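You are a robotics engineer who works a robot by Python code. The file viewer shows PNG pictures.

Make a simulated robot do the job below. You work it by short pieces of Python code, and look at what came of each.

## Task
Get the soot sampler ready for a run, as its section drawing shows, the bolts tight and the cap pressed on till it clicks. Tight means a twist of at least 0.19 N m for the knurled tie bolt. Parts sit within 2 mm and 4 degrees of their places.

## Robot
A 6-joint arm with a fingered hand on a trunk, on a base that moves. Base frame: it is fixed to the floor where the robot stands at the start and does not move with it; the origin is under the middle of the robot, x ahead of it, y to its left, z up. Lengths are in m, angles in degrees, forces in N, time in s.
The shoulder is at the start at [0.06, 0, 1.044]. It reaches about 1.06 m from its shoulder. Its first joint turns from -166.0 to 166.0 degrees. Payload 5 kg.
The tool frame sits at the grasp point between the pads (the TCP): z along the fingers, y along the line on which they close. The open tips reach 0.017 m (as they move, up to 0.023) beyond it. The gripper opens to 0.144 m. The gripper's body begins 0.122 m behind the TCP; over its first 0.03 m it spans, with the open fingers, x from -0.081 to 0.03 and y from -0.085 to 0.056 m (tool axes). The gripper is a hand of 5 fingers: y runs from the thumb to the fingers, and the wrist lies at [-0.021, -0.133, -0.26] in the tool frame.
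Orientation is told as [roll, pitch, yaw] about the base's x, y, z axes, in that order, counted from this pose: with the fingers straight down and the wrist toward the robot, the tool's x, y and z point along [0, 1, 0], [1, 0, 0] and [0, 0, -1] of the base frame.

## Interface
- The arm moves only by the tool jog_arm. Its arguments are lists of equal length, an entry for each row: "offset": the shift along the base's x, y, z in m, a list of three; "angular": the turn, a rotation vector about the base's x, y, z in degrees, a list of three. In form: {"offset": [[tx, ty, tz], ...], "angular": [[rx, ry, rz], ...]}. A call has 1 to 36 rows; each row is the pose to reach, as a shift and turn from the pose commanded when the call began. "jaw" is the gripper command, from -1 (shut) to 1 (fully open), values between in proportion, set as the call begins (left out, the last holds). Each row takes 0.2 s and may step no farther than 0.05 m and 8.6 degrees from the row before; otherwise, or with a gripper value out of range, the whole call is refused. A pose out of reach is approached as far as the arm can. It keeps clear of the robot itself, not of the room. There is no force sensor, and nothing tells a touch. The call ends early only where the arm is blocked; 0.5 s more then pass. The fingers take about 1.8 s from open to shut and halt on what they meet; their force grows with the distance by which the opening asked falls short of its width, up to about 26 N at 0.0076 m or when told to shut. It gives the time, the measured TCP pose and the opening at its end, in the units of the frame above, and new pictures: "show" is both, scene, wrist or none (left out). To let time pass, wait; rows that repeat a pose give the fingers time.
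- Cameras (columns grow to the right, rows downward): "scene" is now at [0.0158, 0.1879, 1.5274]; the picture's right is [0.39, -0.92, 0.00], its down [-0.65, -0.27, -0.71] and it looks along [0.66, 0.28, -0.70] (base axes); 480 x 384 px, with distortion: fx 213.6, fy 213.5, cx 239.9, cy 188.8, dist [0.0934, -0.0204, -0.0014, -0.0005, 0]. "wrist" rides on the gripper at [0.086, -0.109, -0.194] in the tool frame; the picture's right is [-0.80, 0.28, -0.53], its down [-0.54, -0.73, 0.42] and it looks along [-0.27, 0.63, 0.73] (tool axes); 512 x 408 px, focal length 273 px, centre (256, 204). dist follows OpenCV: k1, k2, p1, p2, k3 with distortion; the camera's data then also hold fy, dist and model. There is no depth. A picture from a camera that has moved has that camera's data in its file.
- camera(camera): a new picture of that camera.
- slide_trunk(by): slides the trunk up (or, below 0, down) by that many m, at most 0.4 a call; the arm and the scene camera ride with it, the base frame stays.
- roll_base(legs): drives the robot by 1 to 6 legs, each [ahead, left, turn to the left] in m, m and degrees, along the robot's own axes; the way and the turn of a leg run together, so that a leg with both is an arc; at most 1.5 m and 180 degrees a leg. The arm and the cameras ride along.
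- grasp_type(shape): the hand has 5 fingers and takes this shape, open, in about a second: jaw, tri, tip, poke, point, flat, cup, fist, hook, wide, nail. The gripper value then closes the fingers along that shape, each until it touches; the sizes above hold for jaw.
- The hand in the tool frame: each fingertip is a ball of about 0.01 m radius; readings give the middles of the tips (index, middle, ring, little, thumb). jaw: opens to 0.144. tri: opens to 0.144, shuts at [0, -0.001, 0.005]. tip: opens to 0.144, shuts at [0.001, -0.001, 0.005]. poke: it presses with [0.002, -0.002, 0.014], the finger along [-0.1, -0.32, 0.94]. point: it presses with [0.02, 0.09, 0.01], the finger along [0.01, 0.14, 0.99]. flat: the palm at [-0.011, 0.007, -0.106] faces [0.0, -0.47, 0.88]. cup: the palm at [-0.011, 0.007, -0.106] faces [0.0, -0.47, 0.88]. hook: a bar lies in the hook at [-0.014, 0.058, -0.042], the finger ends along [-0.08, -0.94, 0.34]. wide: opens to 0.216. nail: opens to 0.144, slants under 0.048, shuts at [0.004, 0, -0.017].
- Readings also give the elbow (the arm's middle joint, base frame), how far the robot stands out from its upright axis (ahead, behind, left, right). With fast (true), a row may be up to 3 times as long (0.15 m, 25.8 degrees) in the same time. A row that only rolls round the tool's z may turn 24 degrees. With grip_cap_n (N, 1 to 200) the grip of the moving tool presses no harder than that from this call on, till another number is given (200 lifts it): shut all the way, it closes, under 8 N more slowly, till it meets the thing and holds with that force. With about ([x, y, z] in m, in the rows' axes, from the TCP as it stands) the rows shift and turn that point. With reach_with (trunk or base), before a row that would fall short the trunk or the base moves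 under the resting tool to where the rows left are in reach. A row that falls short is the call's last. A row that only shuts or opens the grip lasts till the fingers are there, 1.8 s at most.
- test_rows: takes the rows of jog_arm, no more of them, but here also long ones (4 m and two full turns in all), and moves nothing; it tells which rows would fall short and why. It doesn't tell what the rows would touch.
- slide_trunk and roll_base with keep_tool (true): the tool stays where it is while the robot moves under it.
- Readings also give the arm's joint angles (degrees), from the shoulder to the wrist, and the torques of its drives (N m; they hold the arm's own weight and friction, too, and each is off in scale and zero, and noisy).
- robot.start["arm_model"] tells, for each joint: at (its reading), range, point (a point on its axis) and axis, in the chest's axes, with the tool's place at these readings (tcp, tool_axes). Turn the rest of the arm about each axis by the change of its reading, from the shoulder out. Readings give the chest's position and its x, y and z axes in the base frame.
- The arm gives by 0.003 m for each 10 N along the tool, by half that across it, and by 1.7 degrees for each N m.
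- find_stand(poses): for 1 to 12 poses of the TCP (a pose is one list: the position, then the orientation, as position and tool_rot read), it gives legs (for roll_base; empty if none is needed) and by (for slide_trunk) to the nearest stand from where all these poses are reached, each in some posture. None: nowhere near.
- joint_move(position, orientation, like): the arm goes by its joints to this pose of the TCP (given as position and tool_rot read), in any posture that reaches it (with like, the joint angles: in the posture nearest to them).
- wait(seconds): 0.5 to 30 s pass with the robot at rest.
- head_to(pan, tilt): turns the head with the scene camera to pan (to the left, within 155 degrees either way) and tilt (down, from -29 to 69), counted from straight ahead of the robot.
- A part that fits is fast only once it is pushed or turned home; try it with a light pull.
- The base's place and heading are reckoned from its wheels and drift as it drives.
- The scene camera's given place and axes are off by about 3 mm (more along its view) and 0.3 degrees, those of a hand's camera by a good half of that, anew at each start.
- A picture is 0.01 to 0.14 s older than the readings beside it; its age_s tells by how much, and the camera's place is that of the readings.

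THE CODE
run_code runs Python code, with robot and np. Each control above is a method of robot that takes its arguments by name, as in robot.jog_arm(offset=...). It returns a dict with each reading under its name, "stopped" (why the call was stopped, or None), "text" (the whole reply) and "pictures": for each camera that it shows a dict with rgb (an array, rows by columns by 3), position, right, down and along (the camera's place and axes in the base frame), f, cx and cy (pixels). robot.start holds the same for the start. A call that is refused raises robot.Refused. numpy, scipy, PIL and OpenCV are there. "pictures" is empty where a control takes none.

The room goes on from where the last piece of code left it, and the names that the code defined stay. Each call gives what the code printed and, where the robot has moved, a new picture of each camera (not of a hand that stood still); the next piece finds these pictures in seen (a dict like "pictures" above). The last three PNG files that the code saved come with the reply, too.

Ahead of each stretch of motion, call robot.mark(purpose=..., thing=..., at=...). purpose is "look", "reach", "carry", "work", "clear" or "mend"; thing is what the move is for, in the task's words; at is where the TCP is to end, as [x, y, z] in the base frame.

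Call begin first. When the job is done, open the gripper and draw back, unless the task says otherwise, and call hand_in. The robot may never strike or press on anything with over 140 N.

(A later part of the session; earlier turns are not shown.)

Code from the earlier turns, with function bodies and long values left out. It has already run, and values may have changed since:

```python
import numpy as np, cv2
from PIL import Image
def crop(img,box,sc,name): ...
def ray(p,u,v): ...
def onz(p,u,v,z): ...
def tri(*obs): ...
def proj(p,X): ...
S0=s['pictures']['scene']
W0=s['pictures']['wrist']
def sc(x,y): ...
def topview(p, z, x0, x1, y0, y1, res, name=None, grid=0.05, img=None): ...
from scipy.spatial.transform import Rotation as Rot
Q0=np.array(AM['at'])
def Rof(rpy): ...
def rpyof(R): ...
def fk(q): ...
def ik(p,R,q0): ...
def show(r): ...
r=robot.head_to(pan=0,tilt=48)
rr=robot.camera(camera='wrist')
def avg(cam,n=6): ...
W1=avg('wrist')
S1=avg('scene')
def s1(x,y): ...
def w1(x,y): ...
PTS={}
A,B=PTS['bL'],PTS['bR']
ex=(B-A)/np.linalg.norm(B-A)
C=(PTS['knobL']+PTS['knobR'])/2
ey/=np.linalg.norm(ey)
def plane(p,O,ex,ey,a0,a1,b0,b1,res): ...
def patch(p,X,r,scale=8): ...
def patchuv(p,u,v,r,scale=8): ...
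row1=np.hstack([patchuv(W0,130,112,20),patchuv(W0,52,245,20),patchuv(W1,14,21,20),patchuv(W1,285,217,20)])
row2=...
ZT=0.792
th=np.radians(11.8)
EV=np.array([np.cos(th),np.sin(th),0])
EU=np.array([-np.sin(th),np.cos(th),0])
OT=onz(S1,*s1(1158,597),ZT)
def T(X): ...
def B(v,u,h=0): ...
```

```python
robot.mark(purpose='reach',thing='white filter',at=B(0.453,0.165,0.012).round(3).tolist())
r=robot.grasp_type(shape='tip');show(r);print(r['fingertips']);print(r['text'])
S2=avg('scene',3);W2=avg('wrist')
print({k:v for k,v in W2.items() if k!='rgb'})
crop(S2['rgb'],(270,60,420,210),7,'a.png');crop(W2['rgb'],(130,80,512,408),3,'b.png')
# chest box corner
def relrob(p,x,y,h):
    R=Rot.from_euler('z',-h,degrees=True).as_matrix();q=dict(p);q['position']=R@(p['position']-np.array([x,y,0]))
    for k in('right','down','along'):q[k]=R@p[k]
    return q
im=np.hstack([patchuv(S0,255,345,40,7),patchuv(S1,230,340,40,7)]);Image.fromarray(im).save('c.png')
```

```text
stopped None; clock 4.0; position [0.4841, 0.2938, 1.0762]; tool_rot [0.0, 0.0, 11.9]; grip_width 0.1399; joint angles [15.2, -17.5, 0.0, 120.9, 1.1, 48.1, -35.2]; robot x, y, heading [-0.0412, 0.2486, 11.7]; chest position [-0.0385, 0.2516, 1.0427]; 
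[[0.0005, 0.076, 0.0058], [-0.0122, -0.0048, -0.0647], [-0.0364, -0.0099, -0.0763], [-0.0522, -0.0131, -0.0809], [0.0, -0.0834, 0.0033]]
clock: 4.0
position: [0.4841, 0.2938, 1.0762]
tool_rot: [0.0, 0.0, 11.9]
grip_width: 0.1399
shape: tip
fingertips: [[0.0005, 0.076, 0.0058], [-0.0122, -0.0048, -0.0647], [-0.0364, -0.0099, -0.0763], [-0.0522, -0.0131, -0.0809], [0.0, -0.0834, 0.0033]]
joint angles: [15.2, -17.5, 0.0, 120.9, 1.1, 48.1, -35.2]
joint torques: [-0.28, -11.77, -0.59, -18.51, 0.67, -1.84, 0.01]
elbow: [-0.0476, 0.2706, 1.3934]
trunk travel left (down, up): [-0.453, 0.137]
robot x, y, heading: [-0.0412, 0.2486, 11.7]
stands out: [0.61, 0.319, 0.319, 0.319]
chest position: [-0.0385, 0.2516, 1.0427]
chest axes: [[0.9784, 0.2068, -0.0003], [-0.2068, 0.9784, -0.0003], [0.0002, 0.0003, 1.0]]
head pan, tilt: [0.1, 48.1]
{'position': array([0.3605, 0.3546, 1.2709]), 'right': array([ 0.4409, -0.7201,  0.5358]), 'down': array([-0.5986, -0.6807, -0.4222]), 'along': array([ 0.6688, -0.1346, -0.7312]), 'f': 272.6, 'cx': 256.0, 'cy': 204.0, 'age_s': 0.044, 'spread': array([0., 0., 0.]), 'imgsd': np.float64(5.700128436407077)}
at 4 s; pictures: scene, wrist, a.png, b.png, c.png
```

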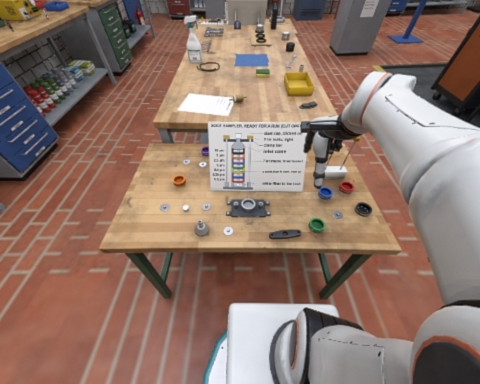

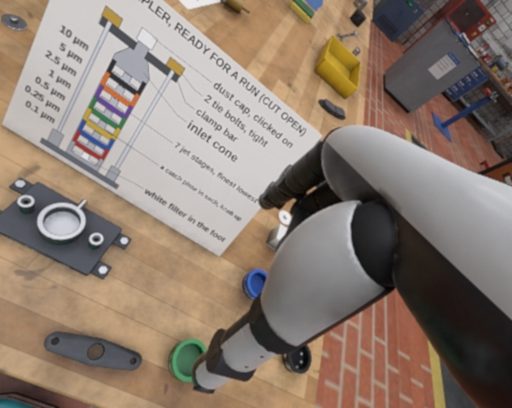

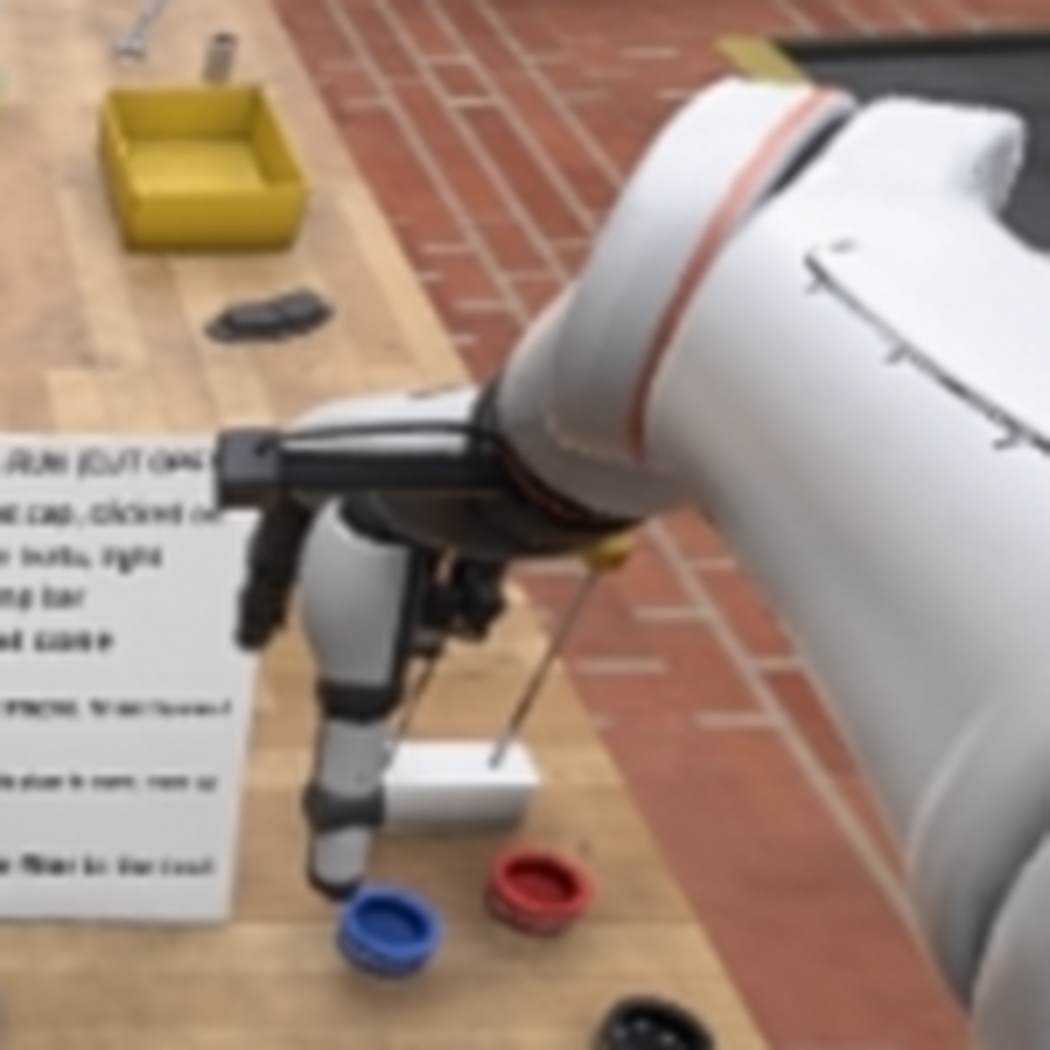

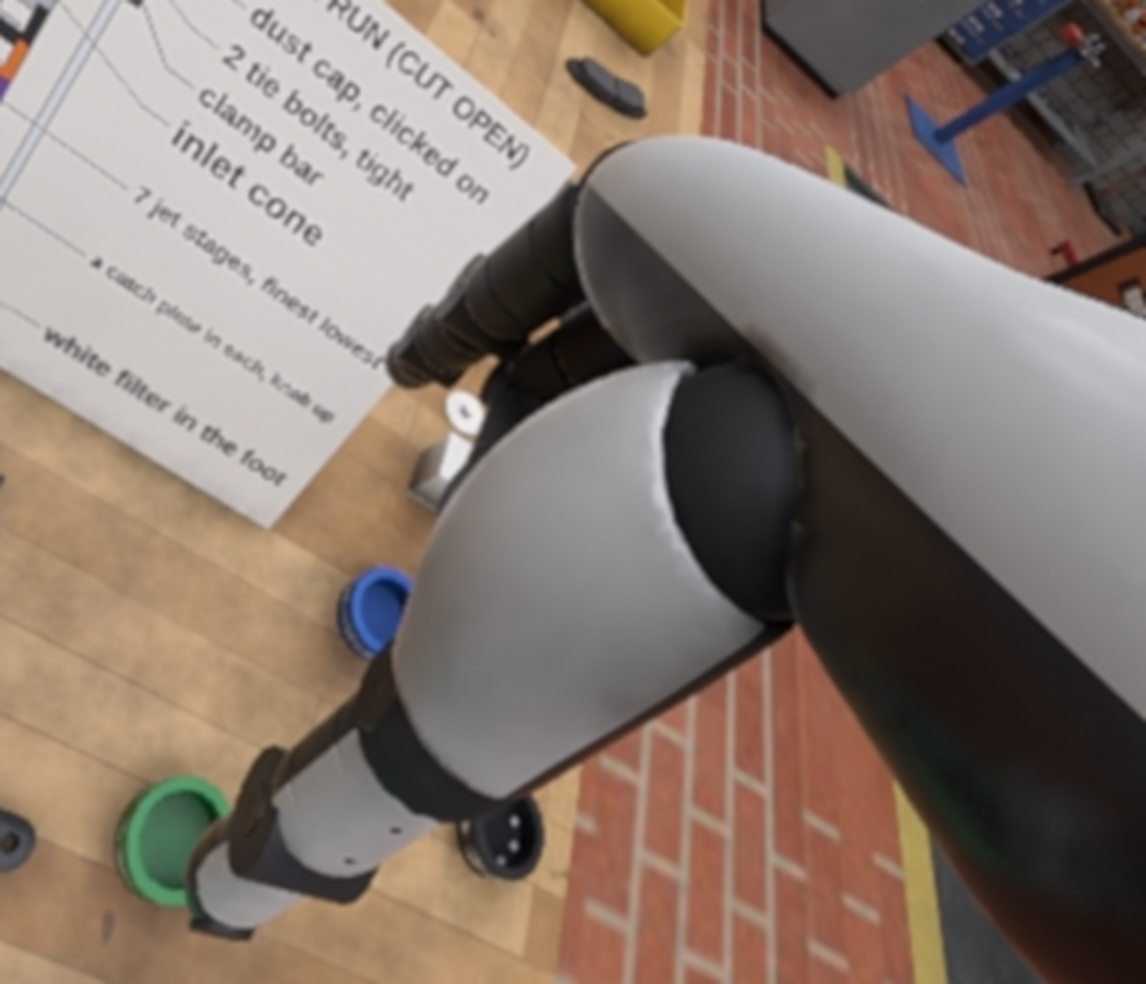

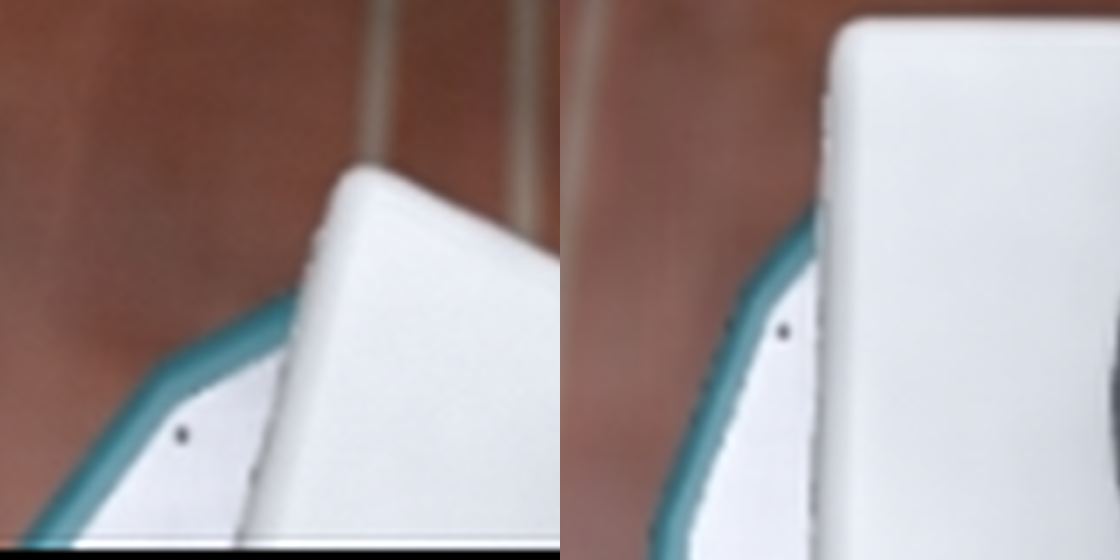

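```python
a=relrob(S0,0.0012,0.0003,0);b=relrob(S1,-0.0385,0.2516,11.93)
print(a['position'],b['position'])
print('box',tri((a,267.1,328.6),(b,230.7,303.6)));print('dot',tri((a,241,367.1),(b,221.9,347.3)))
for z in(0.25,0.35,0.45): print(z,onz(b,190+185/7,300+290/7,z),np.linalg.norm(onz(b,190+185/7,300+290/7,z)[:2]),onz(b,190+90/7,300+530/7,z))
for z in(0.7,0.8,0.87,0.95): print(z,onz(b,260,302.5,z))
# hand points from the two cameras (tool frame)
CAMOFF=np.array([0.086,-0.109,-0.194])
tcp=np.array([0.4845,0.293,1.0765]);Rt=Rof([0,0,11.9])
def tool(X): return Rt.T@(X-tcp)
def s2(x,y): return(270+x/7-.5,60+y/7-.5)
def w2(x,y): return(130+x/3-.5,80+y/3-.5)
for n,a_,b_ in[('idx tip',(255,635),(410,370)),('thumbtip',(335,875),(215,905)),('thumb ip',(345,805),(290,850)),('thumb mcp',(355,700),(440,760)),('thumbbase',(385,520),(730,480))]:
    x,e=tri((S2,*s2(*a_)),(W2,*w2(*b_)));print(n,tool(x),e)
print('cam in S2',proj(S2,W2['position']),s2(250,468))
_,_,pts=fk(Q0);print(pts)
```

```text
[0.0146 0.1876 1.5274] [0.0186 0.1564 1.5225]
box (array([0.1833, 0.1817, 0.8666]), [0.00047698086891906274, 0.00047698086891912486])
dot (array([0.1669, 0.245 , 0.1808]), [0.0011799072426884655, 0.0011799072426884993])
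0.25 [0.182 0.268 0.25 ] 0.32390516215576903 [0.0661 0.317  0.25  ]
0.35 [0.1691 0.2592 0.35  ] 0.3094958800291773 [0.0624 0.3044 0.35  ]
0.45 [0.1563 0.2504 0.45  ] 0.29520157165416266 [0.0586 0.2917 0.45  ]
0.7 [0.2294 0.0873 0.7   ]
0.8 [0.2038 0.0957 0.8   ]
0.87 [0.1859 0.1016 0.87  ]
0.95 [0.1654 0.1083 0.95  ]
idx tip [ 0.0092  0.0595 -0.008 ] [0.0013472398103681175, 0.0013472398103680481]
thumbtip [ 0.0089 -0.0922 -0.0076] [0.0005393155447669181, 0.0005393155447669336]
thumb ip [ 0.0106 -0.0824 -0.0368] [0.0005914016947229006, 0.0005914016947229563]
thumb mcp [ 0.0145 -0.0706 -0.0808] [0.0026663083096680118, 0.0026663083096678426]
thumbbase [ 0.0156 -0.0413 -0.1367] [0.0003047045965541475, 0.00030470459655395976]
cam in S2 [[306.7745 128.6826]] (305.2142857142857, 126.35714285714286)
[[ 0.0597 -0.0002 -0.1714]
 [ 0.0596 -0.0003  0.0003]
 [ 0.0289  0.0081  0.1015]
 [-0.0069  0.0178  0.3494]
 [ 0.125  -0.0183  0.3571]
 [ 0.3869 -0.0898  0.2926]
 [ 0.429  -0.0897  0.2367]]
at 4 s; pictures: none, as the robot has not moved
```

```python
def hand_spheres(w):
    h=w/2;L=[(0,h+.01,.005,.011),(.003,h+.018,-.02,.012),(.006,h*.6+.035,-.05,.014),(.008,h*.3+.03,-.075,.014),(.01,.025,-.10,.022),
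      (0,-h-.01,.004,.011),(.005,-h-.016,-.03,.014),(.008,-.035-w*.25,-.08,.018),(.01,-.045,-.13,.025),
      (-.021,-.076,-.184,.042),(-.021,-.105,-.222,.046),(-.021,-.133,-.26,.05),(.088,-.115,-.2,.02),(.06,-.112,-.205,.014),(.035,-.11,-.21,.014)]
    for x in(-.015,-.04,-.062): L+=[(x,.04,-.058,.014),(x,.01,-.055,.013),(x,.025,-.09,.02)]
    for x in(-.055,-.025,.005): L+=[(x,.005,-.115,.028),(x,-.03,-.14,.028),(x,-.055,-.16,.028)]
    return np.array(L)
def Rz(a): return Rot.from_euler('z',a,degrees=True).as_matrix()
def seg(P,a,b):
    a=np.array(a,float);b=np.array(b,float);t=np.clip((P-a)@(b-a)/((b-a)@(b-a)),0,1);return np.linalg.norm(P-a-t[:,None]*(b-a),axis=1)
def box(P,lo,hi): return np.linalg.norm(np.maximum(np.maximum(np.array(lo)-P,P-np.array(hi)),0),axis=1)
OBS={'bolt1':lambda P:np.minimum(seg(P,(.385,.163,0),(.385,.163,.2))-.003,seg(P,(.385,.163,.2),(.385,.163,.205))-.015),
     'bolt2':lambda P:np.minimum(seg(P,(.39,.091,0),(.39,.091,.2))-.003,seg(P,(.39,.091,.2),(.39,.091,.205))-.015),
     'holder':lambda P:box(P,(.355,.06,0),(.41,.195,.04))}
def dboard(P):
    d=seg(P*[1,0,1],(.277,0,0),(.447,0,.245));du=np.maximum(np.maximum(.278-P[:,1],P[:,1]-.704),0);return np.hypot(d,du)-.002
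OBS['board']=dboard
def arm_spheres(q):
    _,_,pts=fk(q);L=[]
    for a,b,r_ in[(pts[1],pts[3],.075),(pts[3],pts[4],.07),(pts[4],pts[5],.058),(pts[5],pts[6],.052)]:
        for t in np.linspace(0,1,7): L.append((*(a+t*(b-a)),r_))
    return np.array(L)
def clear(pT,RT,w,q=None,base=None):
    H=hand_spheres(w);P=H[:,:3]@RT.T+pT;r_=H[:,3]
    if q is not None:
        A_=arm_spheres(q);P=np.vstack([P,A_[:,:3]@Rz(base[2]).T+[base[0],base[1],base[3]]]);r_=np.r_[r_,A_[:,3]]
    return {k:round(float((f(P)-r_).min()),3) for k,f in OBS.items()}
def RT_(psi,tilt=0): return Rof([0,0,psi])@Rot.from_euler('y',tilt,degrees=True).as_matrix()
def solveT(pT,RT,base,q0=Q0,n=4):
    # base=(v,u,heading,chest height over table)
    Rb=Rz(base[2]);p=Rb.T@(np.array(pT)-[base[0],base[1],base[3]]);R=Rb.T@RT
    p0,R0_,_=fk(q0);rv=Rot.from_matrix(R@R0_.T).as_rotvec();q=q0
    for f_ in np.linspace(1/n,1,n): q,e=ik(p0+(p-p0)*f_,Rot.from_rotvec(rv*f_).as_matrix()@R0_,q)
    return q,e
pf=np.array([.453,.165,.015])
for psi in(70,80,90,100,110,120,130,-90,-110):
  for tilt in(0,-10,10,-20): print(psi,tilt,clear(pf,RT_(psi,tilt),.03),RT_(psi,tilt)[:,2].round(2))
for base in[(-.24,.40,0,.25),(-.24,.33,0,.25),(-.24,.33,0,.35),(-.26,.28,0,.3),(-.30,.2,0,.3),(-.33,.1,0,.3)]:
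  for psi in(100,110,120):
    q,e=solveT(pf,RT_(psi),base);print(base,psi,q.round(0),round(e,2),clear(pf,RT_(psi),.03,q,base))
```

```text
70 0 {'bolt1': 0.027, 'bolt2': -0.001, 'holder': 0.014, 'board': 0.092} [ 0.  0. -1.]
70 -10 {'bolt1': 0.003, 'bolt2': -0.03, 'holder': 0.009, 'board': 0.08} [ 0.16 -0.06 -0.98]
70 10 {'bolt1': 0.047, 'bolt2': 0.002, 'holder': 0.019, 'board': 0.106} [-0.16  0.06 -0.98]
70 -20 {'bolt1': -0.019, 'bolt2': -0.039, 'holder': 0.004, 'board': 0.07} [ 0.32 -0.12 -0.94]
80 0 {'bolt1': 0.033, 'bolt2': 0.005, 'holder': 0.019, 'board': 0.09} [ 0.  0. -1.]
80 -10 {'bolt1': 0.01, 'bolt2': -0.018, 'holder': 0.014, 'board': 0.08} [ 0.17 -0.03 -0.98]
80 10 {'bolt1': 0.052, 'bolt2': 0.003, 'holder': 0.024, 'board': 0.102} [-0.17  0.03 -0.98]
80 -20 {'bolt1': -0.01, 'bolt2': -0.046, 'holder': 0.009, 'board': 0.072} [ 0.34 -0.06 -0.94]
90 0 {'bolt1': 0.032, 'bolt2': 0.012, 'holder': 0.024, 'board': 0.089} [ 0.  0. -1.]
90 -10 {'bolt1': 0.013, 'bolt2': -0.005, 'holder': 0.019, 'board': 0.082} [ 0.17 -0.   -0.98]
90 10 {'bolt1': 0.052, 'bolt2': 0.013, 'holder': 0.03, 'board': 0.098} [-0.17  0.   -0.98]
90 -20 {'bolt1': -0.006, 'bolt2': -0.036, 'holder': 0.014, 'board': 0.077} [ 0.34 -0.   -0.94]
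100 0 {'bolt1': 0.032, 'bolt2': 0.021, 'holder': 0.022, 'board': 0.089} [ 0.  0. -1.]
100 -10 {'bolt1': 0.012, 'bolt2': 0.008, 'holder': 0.019, 'board': 0.084} [ 0.17  0.03 -0.98]
100 10 {'bolt1': 0.051, 'bolt2': 0.027, 'holder': 0.026, 'board': 0.095} [-0.17 -0.03 -0.98]
100 -20 {'bolt1': -0.007, 'bolt2': -0.022, 'holder': 0.012, 'board': 0.082} [ 0.34  0.06 -0.94]
110 0 {'bolt1': 0.03, 'bolt2': 0.033, 'holder': 0.017, 'board': 0.089} [ 0.  0. -1.]
110 -10 {'bolt1': 0.012, 'bolt2': 0.016, 'holder': 0.014, 'board': 0.088} [ 0.16  0.06 -0.98]
110 10 {'bolt1': 0.047, 'bolt2': 0.043, 'holder': 0.02, 'board': 0.093} [-0.16 -0.06 -0.98]
110 -20 {'bolt1': -0.005, 'bolt2': -0.007, 'holder': 0.007, 'board': 0.089} [ 0.32  0.12 -0.94]
120 0 {'bolt1': 0.025, 'bolt2': 0.048, 'holder': 0.012, 'board': 0.09} [ 0.  0. -1.]
120 -10 {'bolt1': 0.008, 'bolt2': 0.026, 'holder': 0.009, 'board': 0.093} [ 0.15  0.09 -0.98]
120 10 {'bolt1': 0.043, 'bolt2': 0.059, 'holder': 0.015, 'board': 0.091} [-0.15 -0.09 -0.98]
120 -20 {'bolt1': -0.007, 'bolt2': 0.008, 'holder': 0.006, 'board': 0.093} [ 0.3   0.17 -0.94]
130 0 {'bolt1': 0.022, 'bolt2': 0.059, 'holder': 0.007, 'board': 0.093} [ 0.  0. -1.]
130 -10 {'bolt1': 0.006, 'bolt2': 0.036, 'holder': 0.005, 'board': 0.092} [ 0.13  0.11 -0.98]
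130 10 {'bolt1': 0.038, 'bolt2': 0.075, 'holder': 0.01, 'board': 0.09} [-0.13 -0.11 -0.98]
130 -20 {'bolt1': -0.005, 'bolt2': 0.014, 'holder': 0.002, 'board': 0.088} [ 0.26  0.22 -0.94]
-90 0 {'bolt1': -0.018, 'bolt2': 0.017, 'holder': 0.017, 'board': -0.037} [ 0.  0. -1.]
-90 -10 {'bolt1': 0.002, 'bolt2': 0.019, 'holder': 0.025, 'board': -0.022} [-0.17 -0.   -0.98]
-90 10 {'bolt1': -0.024, 'bolt2': 0.018, 'holder': 0.005, 'board': -0.012} [ 0.17  0.   -0.98]
-90 -20 {'bolt1': 0.014, 'bolt2': 0.025, 'holder': 0.03, 'board': 0.016} [-0.34 -0.   -0.94]
-110 0 {'bolt1': -0.022, 'bolt2': 0.034, 'holder': 0.017, 'board': -0.023} [ 0.  0. -1.]
-110 -10 {'bolt1': -0.005, 'bolt2': 0.034, 'holder': 0.023, 'board': 0.015} [-0.16  0.06 -0.98]
-110 10 {'bolt1': -0.015, 'bolt2': 0.035, 'holder': 0.005, 'board': -0.045} [ 0.16 -0.06 -0.98]
-110 -20 {'bolt1': 0.012, 'bolt2': 0.034, 'holder': 0.022, 'board': 0.053} [-0.32  0.12 -0.94]
(-0.24, 0.4, 0, 0.25) 100 [  28.   74.    0.   26.  -16.  127. -172.] 0.51 {'bolt1': 0.032, 'bolt2': 0.018, 'holder': 0.022, 'board': 0.089}
(-0.24, 0.4, 0, 0.25) 110 [  26.   68.    0.   37.  -16.  119. -172.] 2.96 {'bolt1': 0.03, 'bolt2': 0.032, 'holder': 0.017, 'board': 0.089}
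(-0.24, 0.4, 0, 0.25) 120 [  23.   63.    0.   44.  -18.  112. -172.] 5.38 {'bolt1': 0.025, 'bolt2': 0.042, 'holder': 0.012, 'board': 0.09}
(-0.24, 0.33, 0, 0.25) 100 [  23.   65.    0.   44.   -8.  115. -165.] 0.0 {'bolt1': 0.032, 'bolt2': 0.021, 'holder': 0.022, 'board': 0.089}
(-0.24, 0.33, 0, 0.25) 110 [  22.   66.    0.   41.  -14.  119. -172.] 1.12 {'bolt1': 0.03, 'bolt2': 0.033, 'holder': 0.017, 'board': 0.089}
(-0.24, 0.33, 0, 0.25) 120 [  19.   62.    0.   47.  -16.  113. -172.] 3.63 {'bolt1': 0.025, 'bolt2': 0.046, 'holder': 0.012, 'board': 0.09}
(-0.24, 0.33, 0, 0.35) 100 [  23.   73.    0.   42.   -3.  106. -165.] 0.0 {'bolt1': 0.032, 'bolt2': 0.021, 'holder': 0.022, 'board': 0.089}
(-0.24, 0.33, 0, 0.35) 110 [  22.   76.    0.   36.  -11.  113. -172.] 0.72 {'bolt1': 0.03, 'bolt2': 0.033, 'holder': 0.017, 'board': 0.089}
(-0.24, 0.33, 0, 0.35) 120 [  19.   72.    0.   42.  -13.  108. -172.] 3.12 {'bolt1': 0.025, 'bolt2': 0.048, 'holder': 0.012, 'board': 0.09}
(-0.26, 0.28, 0, 0.3) 100 [  19.   69.    0.   44.   -2.  107. -160.] 0.0 {'bolt1': 0.032, 'bolt2': 0.021, 'holder': 0.022, 'board': 0.089}
(-0.26, 0.28, 0, 0.3) 110 [  18.   75.    0.   32.  -12.  120. -171.] 0.0 {'bolt1': 0.03, 'bolt2': 0.033, 'holder': 0.017, 'board': 0.089}
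(-0.26, 0.28, 0, 0.3) 120 [  16.   70.    0.   39.  -14.  114. -172.] 2.36 {'bolt1': 0.025, 'bolt2': 0.045, 'holder': 0.012, 'board': 0.09}
(-0.3, 0.2, 0, 0.3) 100 [  12.   74.    0.   32.   -1.  108. -153.] 0.0 {'bolt1': 0.032, 'bolt2': 0.021, 'holder': 0.022, 'board': 0.089}
(-0.3, 0.2, 0, 0.3) 110 [  11.   85.    0.   12.  -13.  126. -165.] 0.38 {'bolt1': 0.03, 'bolt2': 0.018, 'holder': 0.017, 'board': 0.089}
(-0.3, 0.2, 0, 0.3) 120 [  10.   82.    0.   18.  -16.  125. -172.] 1.54 {'bolt1': 0.025, 'bolt2': 0.026, 'holder': 0.012, 'board': 0.09}
(-0.33, 0.1, 0, 0.3) 100 [   5.   86.    0.   12.   -1.  113. -143.] 0.14 {'bolt1': 0.032, 'bolt2': 0.021, 'holder': 0.022, 'board': 0.089}
(-0.33, 0.1, 0, 0.3) 110 [   4.   85.    0.   12.   -5.  117. -153.] 1.32 {'bolt1': 0.03, 'bolt2': 0.021, 'holder': 0.017, 'board': 0.089}
(-0.33, 0.1, 0, 0.3) 120 [   3.   85.    0.   12.  -10.  121. -164.] 2.41 {'bolt1': 0.025, 'bolt2': 0.021, 'holder': 0.012, 'board': 0.09}
at 4 s; pictures: none, as the robot has not moved
```

```python
import pickle
def camR(p):
    M=np.stack([p['right'],p['down'],p['along']],1);U,_,Vt=np.linalg.svd(M);return U@Vt
# camera in tool frame from the readings so far
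_l=[(W0,[0.521,-0.0664,1.0758],[0,0,0]),(W1,[0.4843,0.2939,1.076],[0.05,0,11.9]),(W2,[0.4841,0.2938,1.0762],[0,0,11.9])]
RTC=Rot.from_matrix([Rof(o).T@camR(p) for p,x,o in _l]).mean().as_matrix()
PTC=np.array([0.086,-0.109,-0.194])
print([Rof(o).T@(p['position']-x) for p,x,o in _l]);print(RTC)
HEAD=11.8
def toolpose(p):
    R=camR(p)@RTC.T;return np.array(p['position'])-R@PTC,R
def Tpose(p):
    x,R=toolpose(p);return T(x),Rz(-HEAD)@R
ST={'r':r};PICS=[]
def snap(tag,n=6,scene=False):
    p=avg('wrist',n);p['tag']=tag;r=ST['r'];p['read']={k:r[k] for k in r if k not in('pictures','text')};p['stand']=ST.get('stand',0);PICS.append(p);ST['w']=p
    if scene: ST['s']=avg('scene',2)
    return p
def baseT(r=None):
    r=r or ST['r'];c=T(r['chest position']);ax=r['chest axes'][0]
    return (c[0],c[1],np.degrees(np.arctan2(ax[1],ax[0]))-HEAD,c[2])
def curT():
    return Tpose(robot.camera(camera='wrist')['pictures']['wrist'])
def plan(wps,start=None,v=0.2,w=36,blend=0.04,vend=0.03,acc=0.35):
    # wps: list of (posT,RT); returns rows of (pos,R), rounded corners and a smooth speed profile
    p0,R0_=start or curT();P=[np.array(p0,float)];Rs=[R0_]
    for p,R in wps: P.append(np.array(p,float));Rs.append(Rs[-1] if R is None else R)
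    rv=[Rot.from_matrix(R@R0_.T).as_rotvec() for R in Rs];k=v/np.radians(w)
    X=np.hstack([np.array(P),np.array(rv)*k]);D=[X[0]]
    nrm=lambda d:max(np.linalg.norm(d[:3]),np.linalg.norm(d[3:]))
    for i in range(1,len(X)):
        if i<len(X)-1:
            la,lb=nrm(X[i]-X[i-1]),nrm(X[i+1]-X[i]);b=min(blend,la*.5,lb*.5)
            a_=X[i]+(X[i-1]-X[i])*b/max(la,1e-9);c_=X[i]+(X[i+1]-X[i])*b/max(lb,1e-9)
            D+=[(1-t)**2*a_+2*t*(1-t)*X[i]+t*t*c_ for t in np.linspace(0,1,12)]
        else: D.append(X[i])
    D=np.array(D);sarr=np.r_[0,np.cumsum([nrm(d)+1e-9 for d in np.diff(D,axis=0)])];L=sarr[-1]
    ss=np.linspace(0,L,400);vv=np.minimum(v,np.minimum(np.sqrt(vend**2+2*acc*ss),np.sqrt(min(vend,.02)**2+2*acc*.6*(L-ss))))
    tt=np.r_[0,np.cumsum(np.diff(ss)/((vv[1:]+vv[:-1])/2))];n=max(1,int(np.ceil(tt[-1]/.2)))
    si=np.interp(np.linspace(0,tt[-1],n+1)[1:],tt,ss);Xi=np.stack([np.interp(si,sarr,D[:,j]) for j in range(6)],1)
    return (p0,R0_),[(x[:3],Rot.from_rotvec(x[3:]/k).as_matrix()@R0_) for x in Xi]
def check(pl,w=0.03,base=None,q=None,verbose=True):
    base=base or baseT();q=np.array(ST['r']['joint angles'] if q is None else q,float);worst={};emax=0;dq=0;Qs=[]
    for p,R in pl[1]:
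        q2,e=solveT(p,R,base,q,1);dq=max(dq,np.abs(q2-q).max());q=q2;emax=max(emax,e);Qs.append(q)
        for k,d in clear(p,R,w,q,base).items(): worst[k]=min(worst.get(k,9),d)
    Qs=np.array(Qs)
    if verbose: print('rows',len(pl[1]),'ikerr %.2f'%emax,'maxdq %.0f'%dq,'q_end',q.round(0),'elbow max %.0f q6 min %.0f q7 %.0f..%.0f'%(Qs[:,3].max(),Qs[:,5].min(),Qs[:,6].min(),Qs[:,6].max()),{k:d for k,d in worst.items() if d<.06})
    return emax,worst,q
def rows(pl):
    (p0,R0_),L=pl;Rh=Rz(HEAD)
    return [(Rh@(p-p0)).tolist() for p,R in L],[(Rh@Rot.from_matrix(R@R0_.T).as_rotvec(degrees=True)).tolist() for p,R in L]
def run(pl,**kw):
    o,a=rows(pl);assert len(o)<=36,len(o)
    r=robot.jog_arm(offset=o,angular=a,**kw);ST['r']=r
    p,R=curT();print('stopped',r['stopped'],'t',r['clock'],'at',p,'err mm',((p-pl[1][-1][0])*1000).round(1),'deg',Rot.from_matrix(R@pl[1][-1][1].T).as_rotvec(degrees=True).round(2),'w',r['grip_width'],'q',r['joint angles']);return r
def jawof(w,full=0.14): return float(np.clip(-1+2*w/full,-1,1))
def mark(purpose,thing,pT): robot.mark(purpose=purpose,thing=thing,at=[round(float(x),4) for x in B(*pT)])
print(curT(),baseT())
p0,R0_=curT();b0=baseT();dv,du=-0.24-b0[0],0.33-b0[1]
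pl=plan([((0.40,0.17,0.29),RT_(80,4)),((0.458,0.163,0.24),RT_(97,5)),((0.456,0.163,0.16),RT_(97,5))],start=(p0+[dv,du,0],R0_))
check(pl,base=(-.24,.33,b0[2],b0[3]));print(dv,du)
```

```text
[array([ 0.0843, -0.1085, -0.1951]), array([ 0.085 , -0.1084, -0.1947]), array([ 0.085 , -0.1084, -0.1947])]
[[-0.7957 -0.5427 -0.269 ]
 [ 0.2834 -0.726   0.6266]
 [-0.5354  0.4224  0.7314]]
(array([0.1358, 0.3408, 0.285 ]), array([[-0.0013,  1.    ,  0.0002],
       [ 1.    ,  0.0013, -0.0005],
       [-0.0005,  0.0002, -1.    ]])) (np.float64(-0.38497529715200035), np.float64(0.4074913788367635), np.float64(0.1346910609335552), np.float64(0.25070000000000003))
rows 19 ikerr 1.25 maxdq 21 q_end [  23.   68.    0.   18.  -30.  150. -172.] elbow max 120 q6 min 49 q7 -172..-40 {'bolt1': 0.047, 'bolt2': 0.05, 'board': 0.056}
0.14497529715200036 -0.07749137883676349
at 4 s; pictures: none, as the robot has not moved
```

```python
for bu,up in[(.33,.1),(.30,.0),(.30,.08),(.30,.13)]:
  for psi,tl in[(90,4),(95,4),(95,0)]:
    du=bu-b0[1]
    pl=plan([((0.42,0.165,0.26),RT_(psi-10,tl)),((0.456,0.163,0.21),RT_(psi,tl)),((0.453,0.165,0.015),RT_(psi,tl))],start=(p0+[dv,du,up],R0_))
    print(bu,up,psi,tl,end=' ');check(pl,base=(-.24,bu,b0[2],b0[3]+up))
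```

```text
0.33 0.1 90 4 rows 21 ikerr 0.00 maxdq 13 q_end [  24.   73.    0.   43.   -0.  103. -153.] elbow max 120 q6 min 49 q7 -155..-40 {'bolt1': 0.03, 'bolt2': 0.01, 'holder': 0.026, 'board': 0.056}
0.33 0.1 95 4 rows 22 ikerr 0.00 maxdq 13 q_end [  23.   76.    0.   37.   -5.  109. -158.] elbow max 120 q6 min 49 q7 -161..-40 {'bolt1': 0.029, 'bolt2': 0.015, 'holder': 0.027, 'board': 0.056}
0.33 0.1 95 0 rows 22 ikerr 0.00 maxdq 13 q_end [  24.   71.    0.   47.    1.  101. -160.] elbow max 120 q6 min 49 q7 -161..-40 {'bolt1': 0.021, 'bolt2': 0.016, 'holder': 0.025, 'board': 0.056}
0.3 0.0 90 4 rows 21 ikerr 0.00 maxdq 12 q_end [  22.   61.    0.   51.   -1.  106. -151.] elbow max 120 q6 min 49 q7 -154..-40 {'bolt1': 0.03, 'bolt2': 0.01, 'holder': 0.026, 'board': 0.056}
0.3 0.0 95 4 rows 22 ikerr 0.00 maxdq 13 q_end [  21.   63.    0.   46.   -5.  112. -156.] elbow max 120 q6 min 49 q7 -164..-40 {'bolt1': 0.029, 'bolt2': 0.015, 'holder': 0.027, 'board': 0.056}
0.3 0.0 95 0 rows 22 ikerr 0.00 maxdq 12 q_end [  22.   59.    0.   54.   -0.  105. -157.] elbow max 120 q6 min 49 q7 -160..-40 {'bolt1': 0.021, 'bolt2': 0.016, 'holder': 0.025, 'board': 0.056}
0.3 0.08 90 4 rows 21 ikerr 0.00 maxdq 13 q_end [  22.   68.    0.   50.    2.  100. -151.] elbow max 120 q6 min 49 q7 -152..-40 {'bolt1': 0.03, 'bolt2': 0.01, 'holder': 0.026, 'board': 0.056}
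0.3 0.08 95 4 rows 22 ikerr 0.00 maxdq 13 q_end [  21.   70.    0.   45.   -2.  105. -156.] elbow max 120 q6 min 49 q7 -158..-40 {'bolt1': 0.029, 'bolt2': 0.015, 'holder': 0.027, 'board': 0.056}
0.3 0.08 95 0 rows 22 ikerr 0.00 maxdq 13 q_end [  22.   66.    0.   53.    3.   98. -158.] elbow max 120 q6 min 49 q7 -158..-40 {'bolt1': 0.021, 'bolt2': 0.016, 'holder': 0.025, 'board': 0.056}
0.3 0.13 90 4 rows 21 ikerr 0.00 maxdq 13 q_end [  22.   73.    0.   47.    4.   97. -151.] elbow max 120 q6 min 49 q7 -151..-40 {'bolt1': 0.03, 'bolt2': 0.01, 'holder': 0.026, 'board': 0.056}
0.3 0.13 95 4 rows 22 ikerr 0.00 maxdq 13 q_end [  21.   76.    0.   42.   -1.  102. -156.] elbow max 120 q6 min 49 q7 -157..-40 {'bolt1': 0.029, 'bolt2': 0.015, 'holder': 0.027, 'board': 0.056}
0.3 0.13 95 0 rows 22 ikerr 0.00 maxdq 13 q_end [  22.   71.    0.   50.    5.   95. -158.] elbow max 120 q6 min 49 q7 -158..-40 {'bolt1': 0.021, 'bolt2': 0.016, 'holder': 0.025, 'board': 0.056}
at 4 s; pictures: none, as the robot has not moved
```

```python
def roll_to(v,u,turn=0,**kw):
    b=baseT();d=Rz(-b[2]-turn/2)@np.array([v-b[0],u-b[1],0])
    r=robot.roll_base(legs=[[float(d[0]),float(d[1]),float(turn)]],**kw);ST['r']=r;ST['stand']=ST.get('stand',0)+1
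    print('rolled',r['stopped'],np.array(baseT()));return r
snap('start',4)
mark('reach','white filter',(.453,.165,.015))
roll_to(-.24,.30)
S3=avg('scene',2)
pl=plan([((0.42,0.165,0.275),RT_(85,4)),((0.458,0.163,0.235),RT_(96,4))]);e,wo,q=check(pl)
if e<.05 and min(wo.values())>.03: run(pl,jaw=jawof(.034))
W=snap('overfilter',8,True);print(ST['r']['fingertips'])
crop(W['rgb'],(0,0,512,408),2.5,'a.png');crop(ST['s']['rgb'],(70,80,440,340),3.3,'b.png')
```

```text
rolled None [-0.2401  0.3004  0.1291  0.2513]
rows 17 ikerr 0.76 maxdq 14 q_end [  21.   63.    0.   16.  -33.  157. -172.] elbow max 120 q6 min 49 q7 -172..-40 {'bolt1': 0.042, 'bolt2': 0.057}
[[-0.0002, 0.0752, 0.0061], [-0.0123, -0.0057, -0.0664], [-0.0356, -0.0095, -0.0775], [-0.0515, -0.0123, -0.087], [0.0, -0.0834, 0.0033]]
at 6 s; pictures: scene, wrist, a.png, b.png
```

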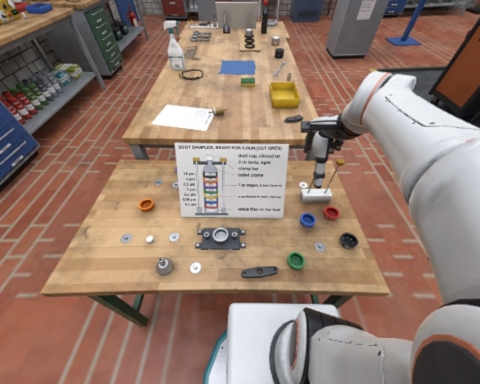

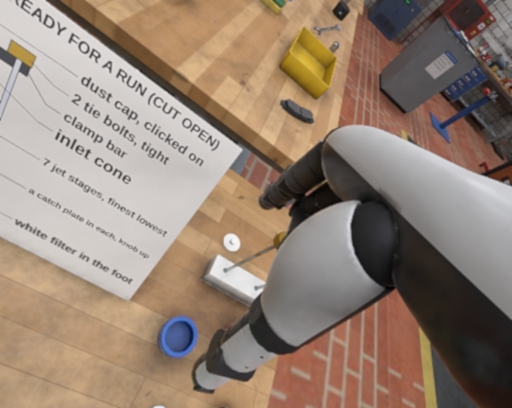

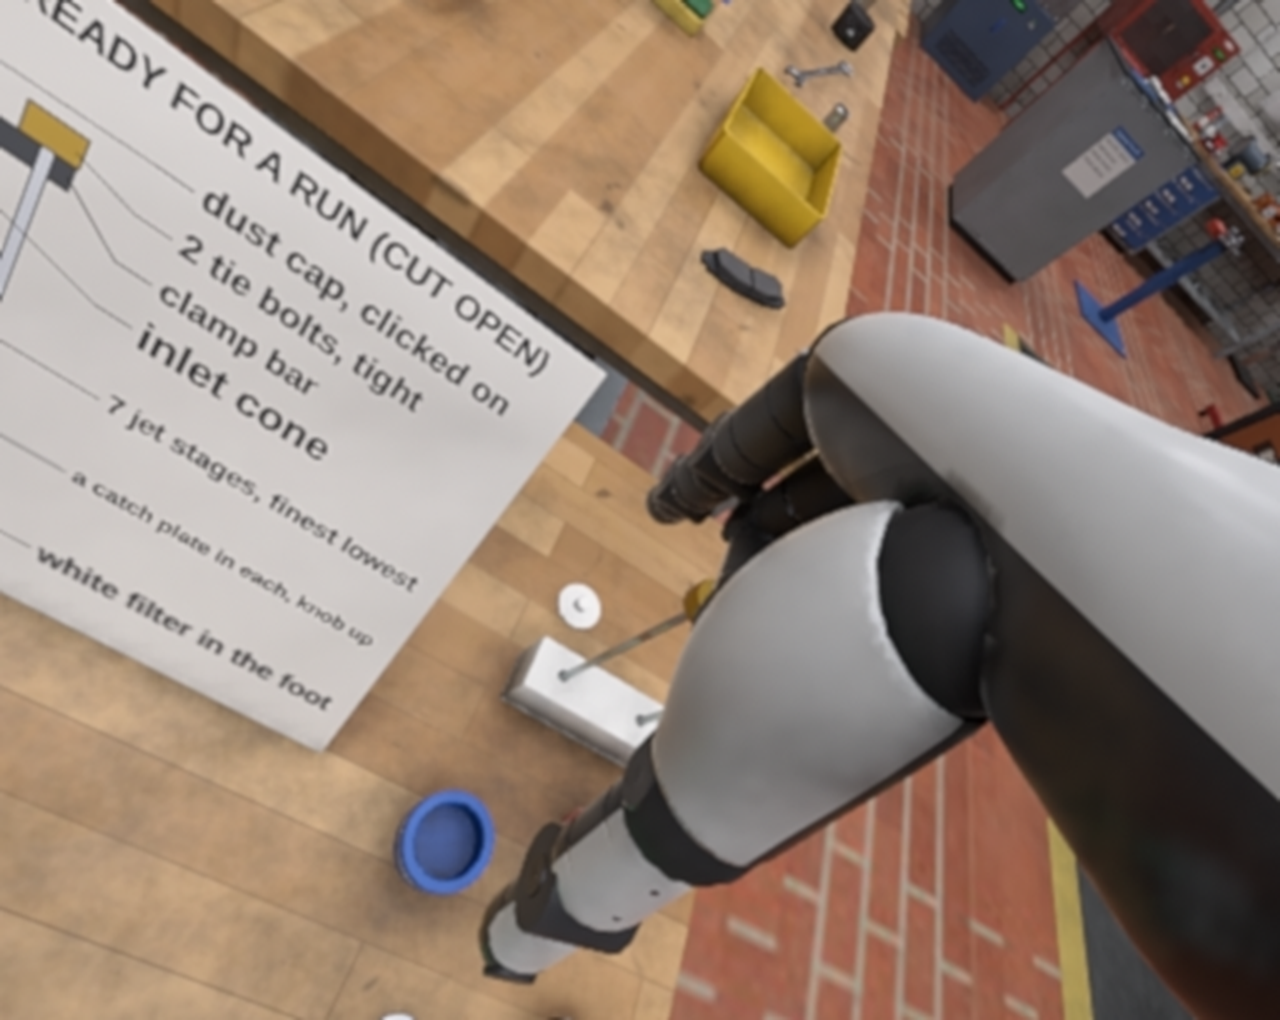

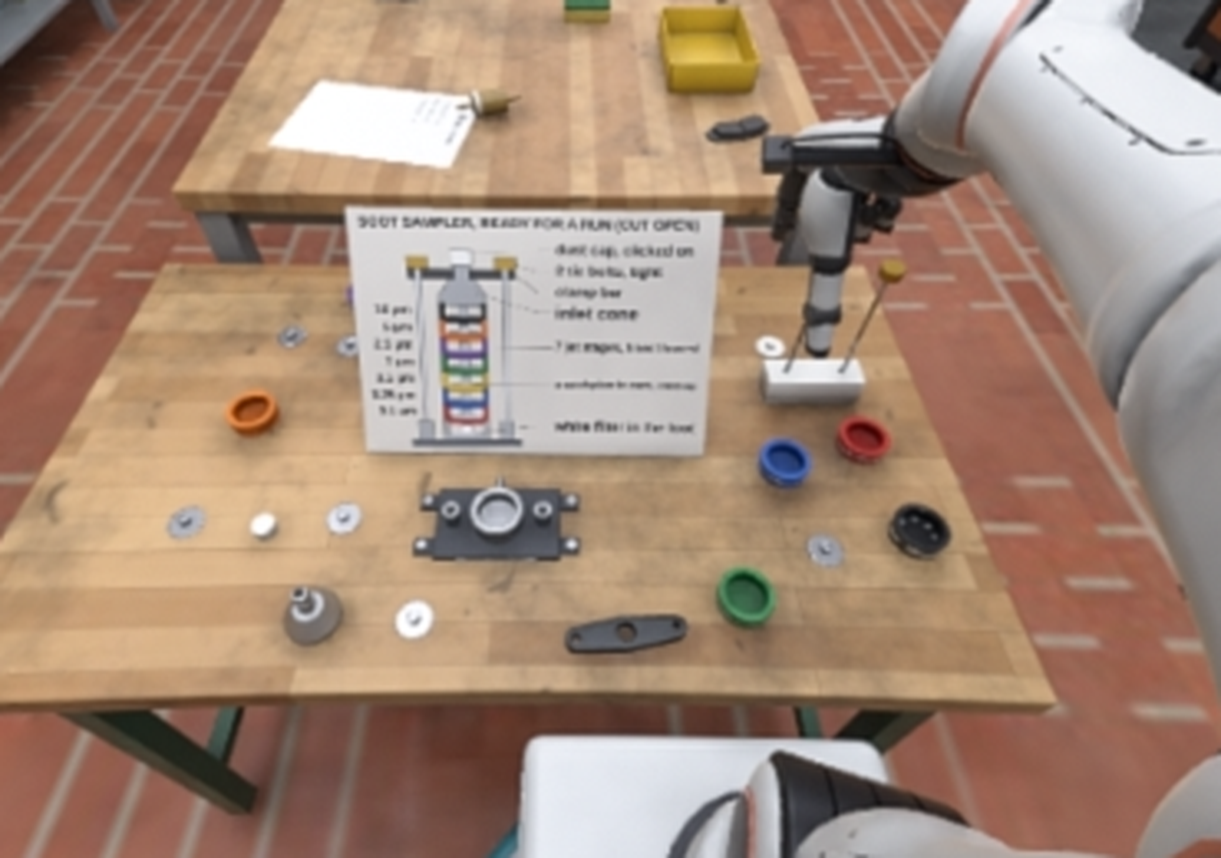

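```python
W3=W;S3=ST['s']
def s3(x,y): return(70+x/3.3-.5,80+y/3.3-.5)
def w0(x,y): return(x/4-.5,y/4-.5)
for n,obs in[('hole1',[(W0,*w0(462,494)),(W3,*w1(564,675)),(S3,*s3(787,372))]),('hole2',[(W0,*w0(612,568)),(W3,*w1(641,720)),(S3,*s3(844,372))]),
  ('k2',[(W0,*w0(741,289)),(S3,*s3(893,266)),(S0,*sc(1068,217))]),('k1',[(W0,*w0(547,170)),(S0,*sc(993,208))]),
  ('filt',[(W0,*w0(522,450)),(W3,*w1(579,606)),(S3,*s3(770,346))]),('blue',[(W0,*w0(270,705)),(W3,*w1(447,842)),(S3,*s3(785,458))]),
  ('btr',[(W3,*w1(606,373)),(S3,*s3(724,211)),(S0,*sc(880,135))]),('bbr',[(W3,*w1(323,751)),(S3,*s3(704,456)),(W0,*w0(30,594))])]:
    x,e=tri(*obs);print(n,T(x),np.round(e,4))
print('board foot',T(onz(W0,*w0(279,323),ZT)))
for psi,h in[(92,.2),(94,.18),(95,.15)]:
    pl=plan([((0.41,0.17,0.27),RT_(76,3)),((0.458,0.163,0.225),RT_(86,3)),((0.458,0.163,h),RT_(psi,4))]);e,wo,q=check(pl)
```

```text
hole1 [0.3828 0.166  0.0346] [0.0011 0.0017 0.0018]
hole2 [0.382  0.0952 0.0353] [0.0009 0.0013 0.0017]
k2 [0.3902 0.0919 0.2065] [0.0012 0.0007 0.0005]
k1 [0.384  0.1633 0.2114] [0.0013 0.0013]
filt [ 0.4667  0.1615 -0.0092] [0.0018 0.0033 0.0041]
blue [0.2569 0.1894 0.0179] [0.0033 0.0027 0.0052]
btr [0.4174 0.2817 0.262 ] [0.0011 0.0013 0.0003]
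bbr [ 0.2755  0.2811 -0.0035] [0.0016 0.003  0.0019]
board foot [0.4601 0.275  0.    ]
rows 16 ikerr 0.00 maxdq 13 q_end [  22.   60.    0.   26.  -21.  142. -160.] elbow max 120 q6 min 49 q7 -160..-41 {'bolt1': 0.035, 'bolt2': 0.051, 'board': 0.056}
rows 17 ikerr 0.00 maxdq 12 q_end [  21.   61.    0.   28.  -21.  140. -162.] elbow max 120 q6 min 49 q7 -162..-40 {'bolt1': 0.037, 'bolt2': 0.049, 'board': 0.056}
rows 17 ikerr 0.00 maxdq 13 q_end [  21.   61.    0.   33.  -17.  134. -161.] elbow max 120 q6 min 49 q7 -161..-41 {'bolt1': 0.035, 'bolt2': 0.046, 'board': 0.056}
at 6 s; pictures: none, as the robot has not moved
```

```python
def dboard(P):
    d=seg(P*[1,0,1],(.275,0,-.003),(.422,0,.258));du=np.maximum(np.maximum(.278-P[:,1],P[:,1]-.704),0);return np.hypot(d,du)-.002
OBS['board']=dboard
pl=plan([((0.41,0.17,0.27),RT_(76,3)),((0.46,0.163,0.228),RT_(86,3)),((0.46,0.163,.165),RT_(94,4))]);e,wo,q=check(pl)
if e<.05 and min(wo.values())>.025: run(pl,jaw=jawof(.034))
W=snap('overfilter',8,True);print(ST['r']['fingertips'])
crop(W['rgb'],(0,0,512,408),2.5,'a.png');crop(ST['s']['rgb'],(240,80,440,260),5,'b.png')
```

```text
rows 17 ikerr 0.00 maxdq 14 q_end [  21.   61.    0.   30.  -19.  137. -161.] elbow max 120 q6 min 49 q7 -161..-41 {'bolt1': 0.036, 'bolt2': 0.051}
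stopped None t 10.3 at [0.4599 0.1639 0.1657] err mm [-0.1  0.9  0.7] deg [ 0.08  0.06 -0.23] w 0.0334 q [21.4, 59.7, 0.0, 32.0, -17.4, 135.1, -159.7]
[[0.0009, 0.0271, 0.0051], [-0.0118, -0.0062, -0.0671], [-0.0345, -0.0091, -0.0781], [-0.0515, -0.0109, -0.0877], [-0.0005, -0.0293, 0.0042]]
at 10 s; pictures: scene, wrist, a.png, b.png
```

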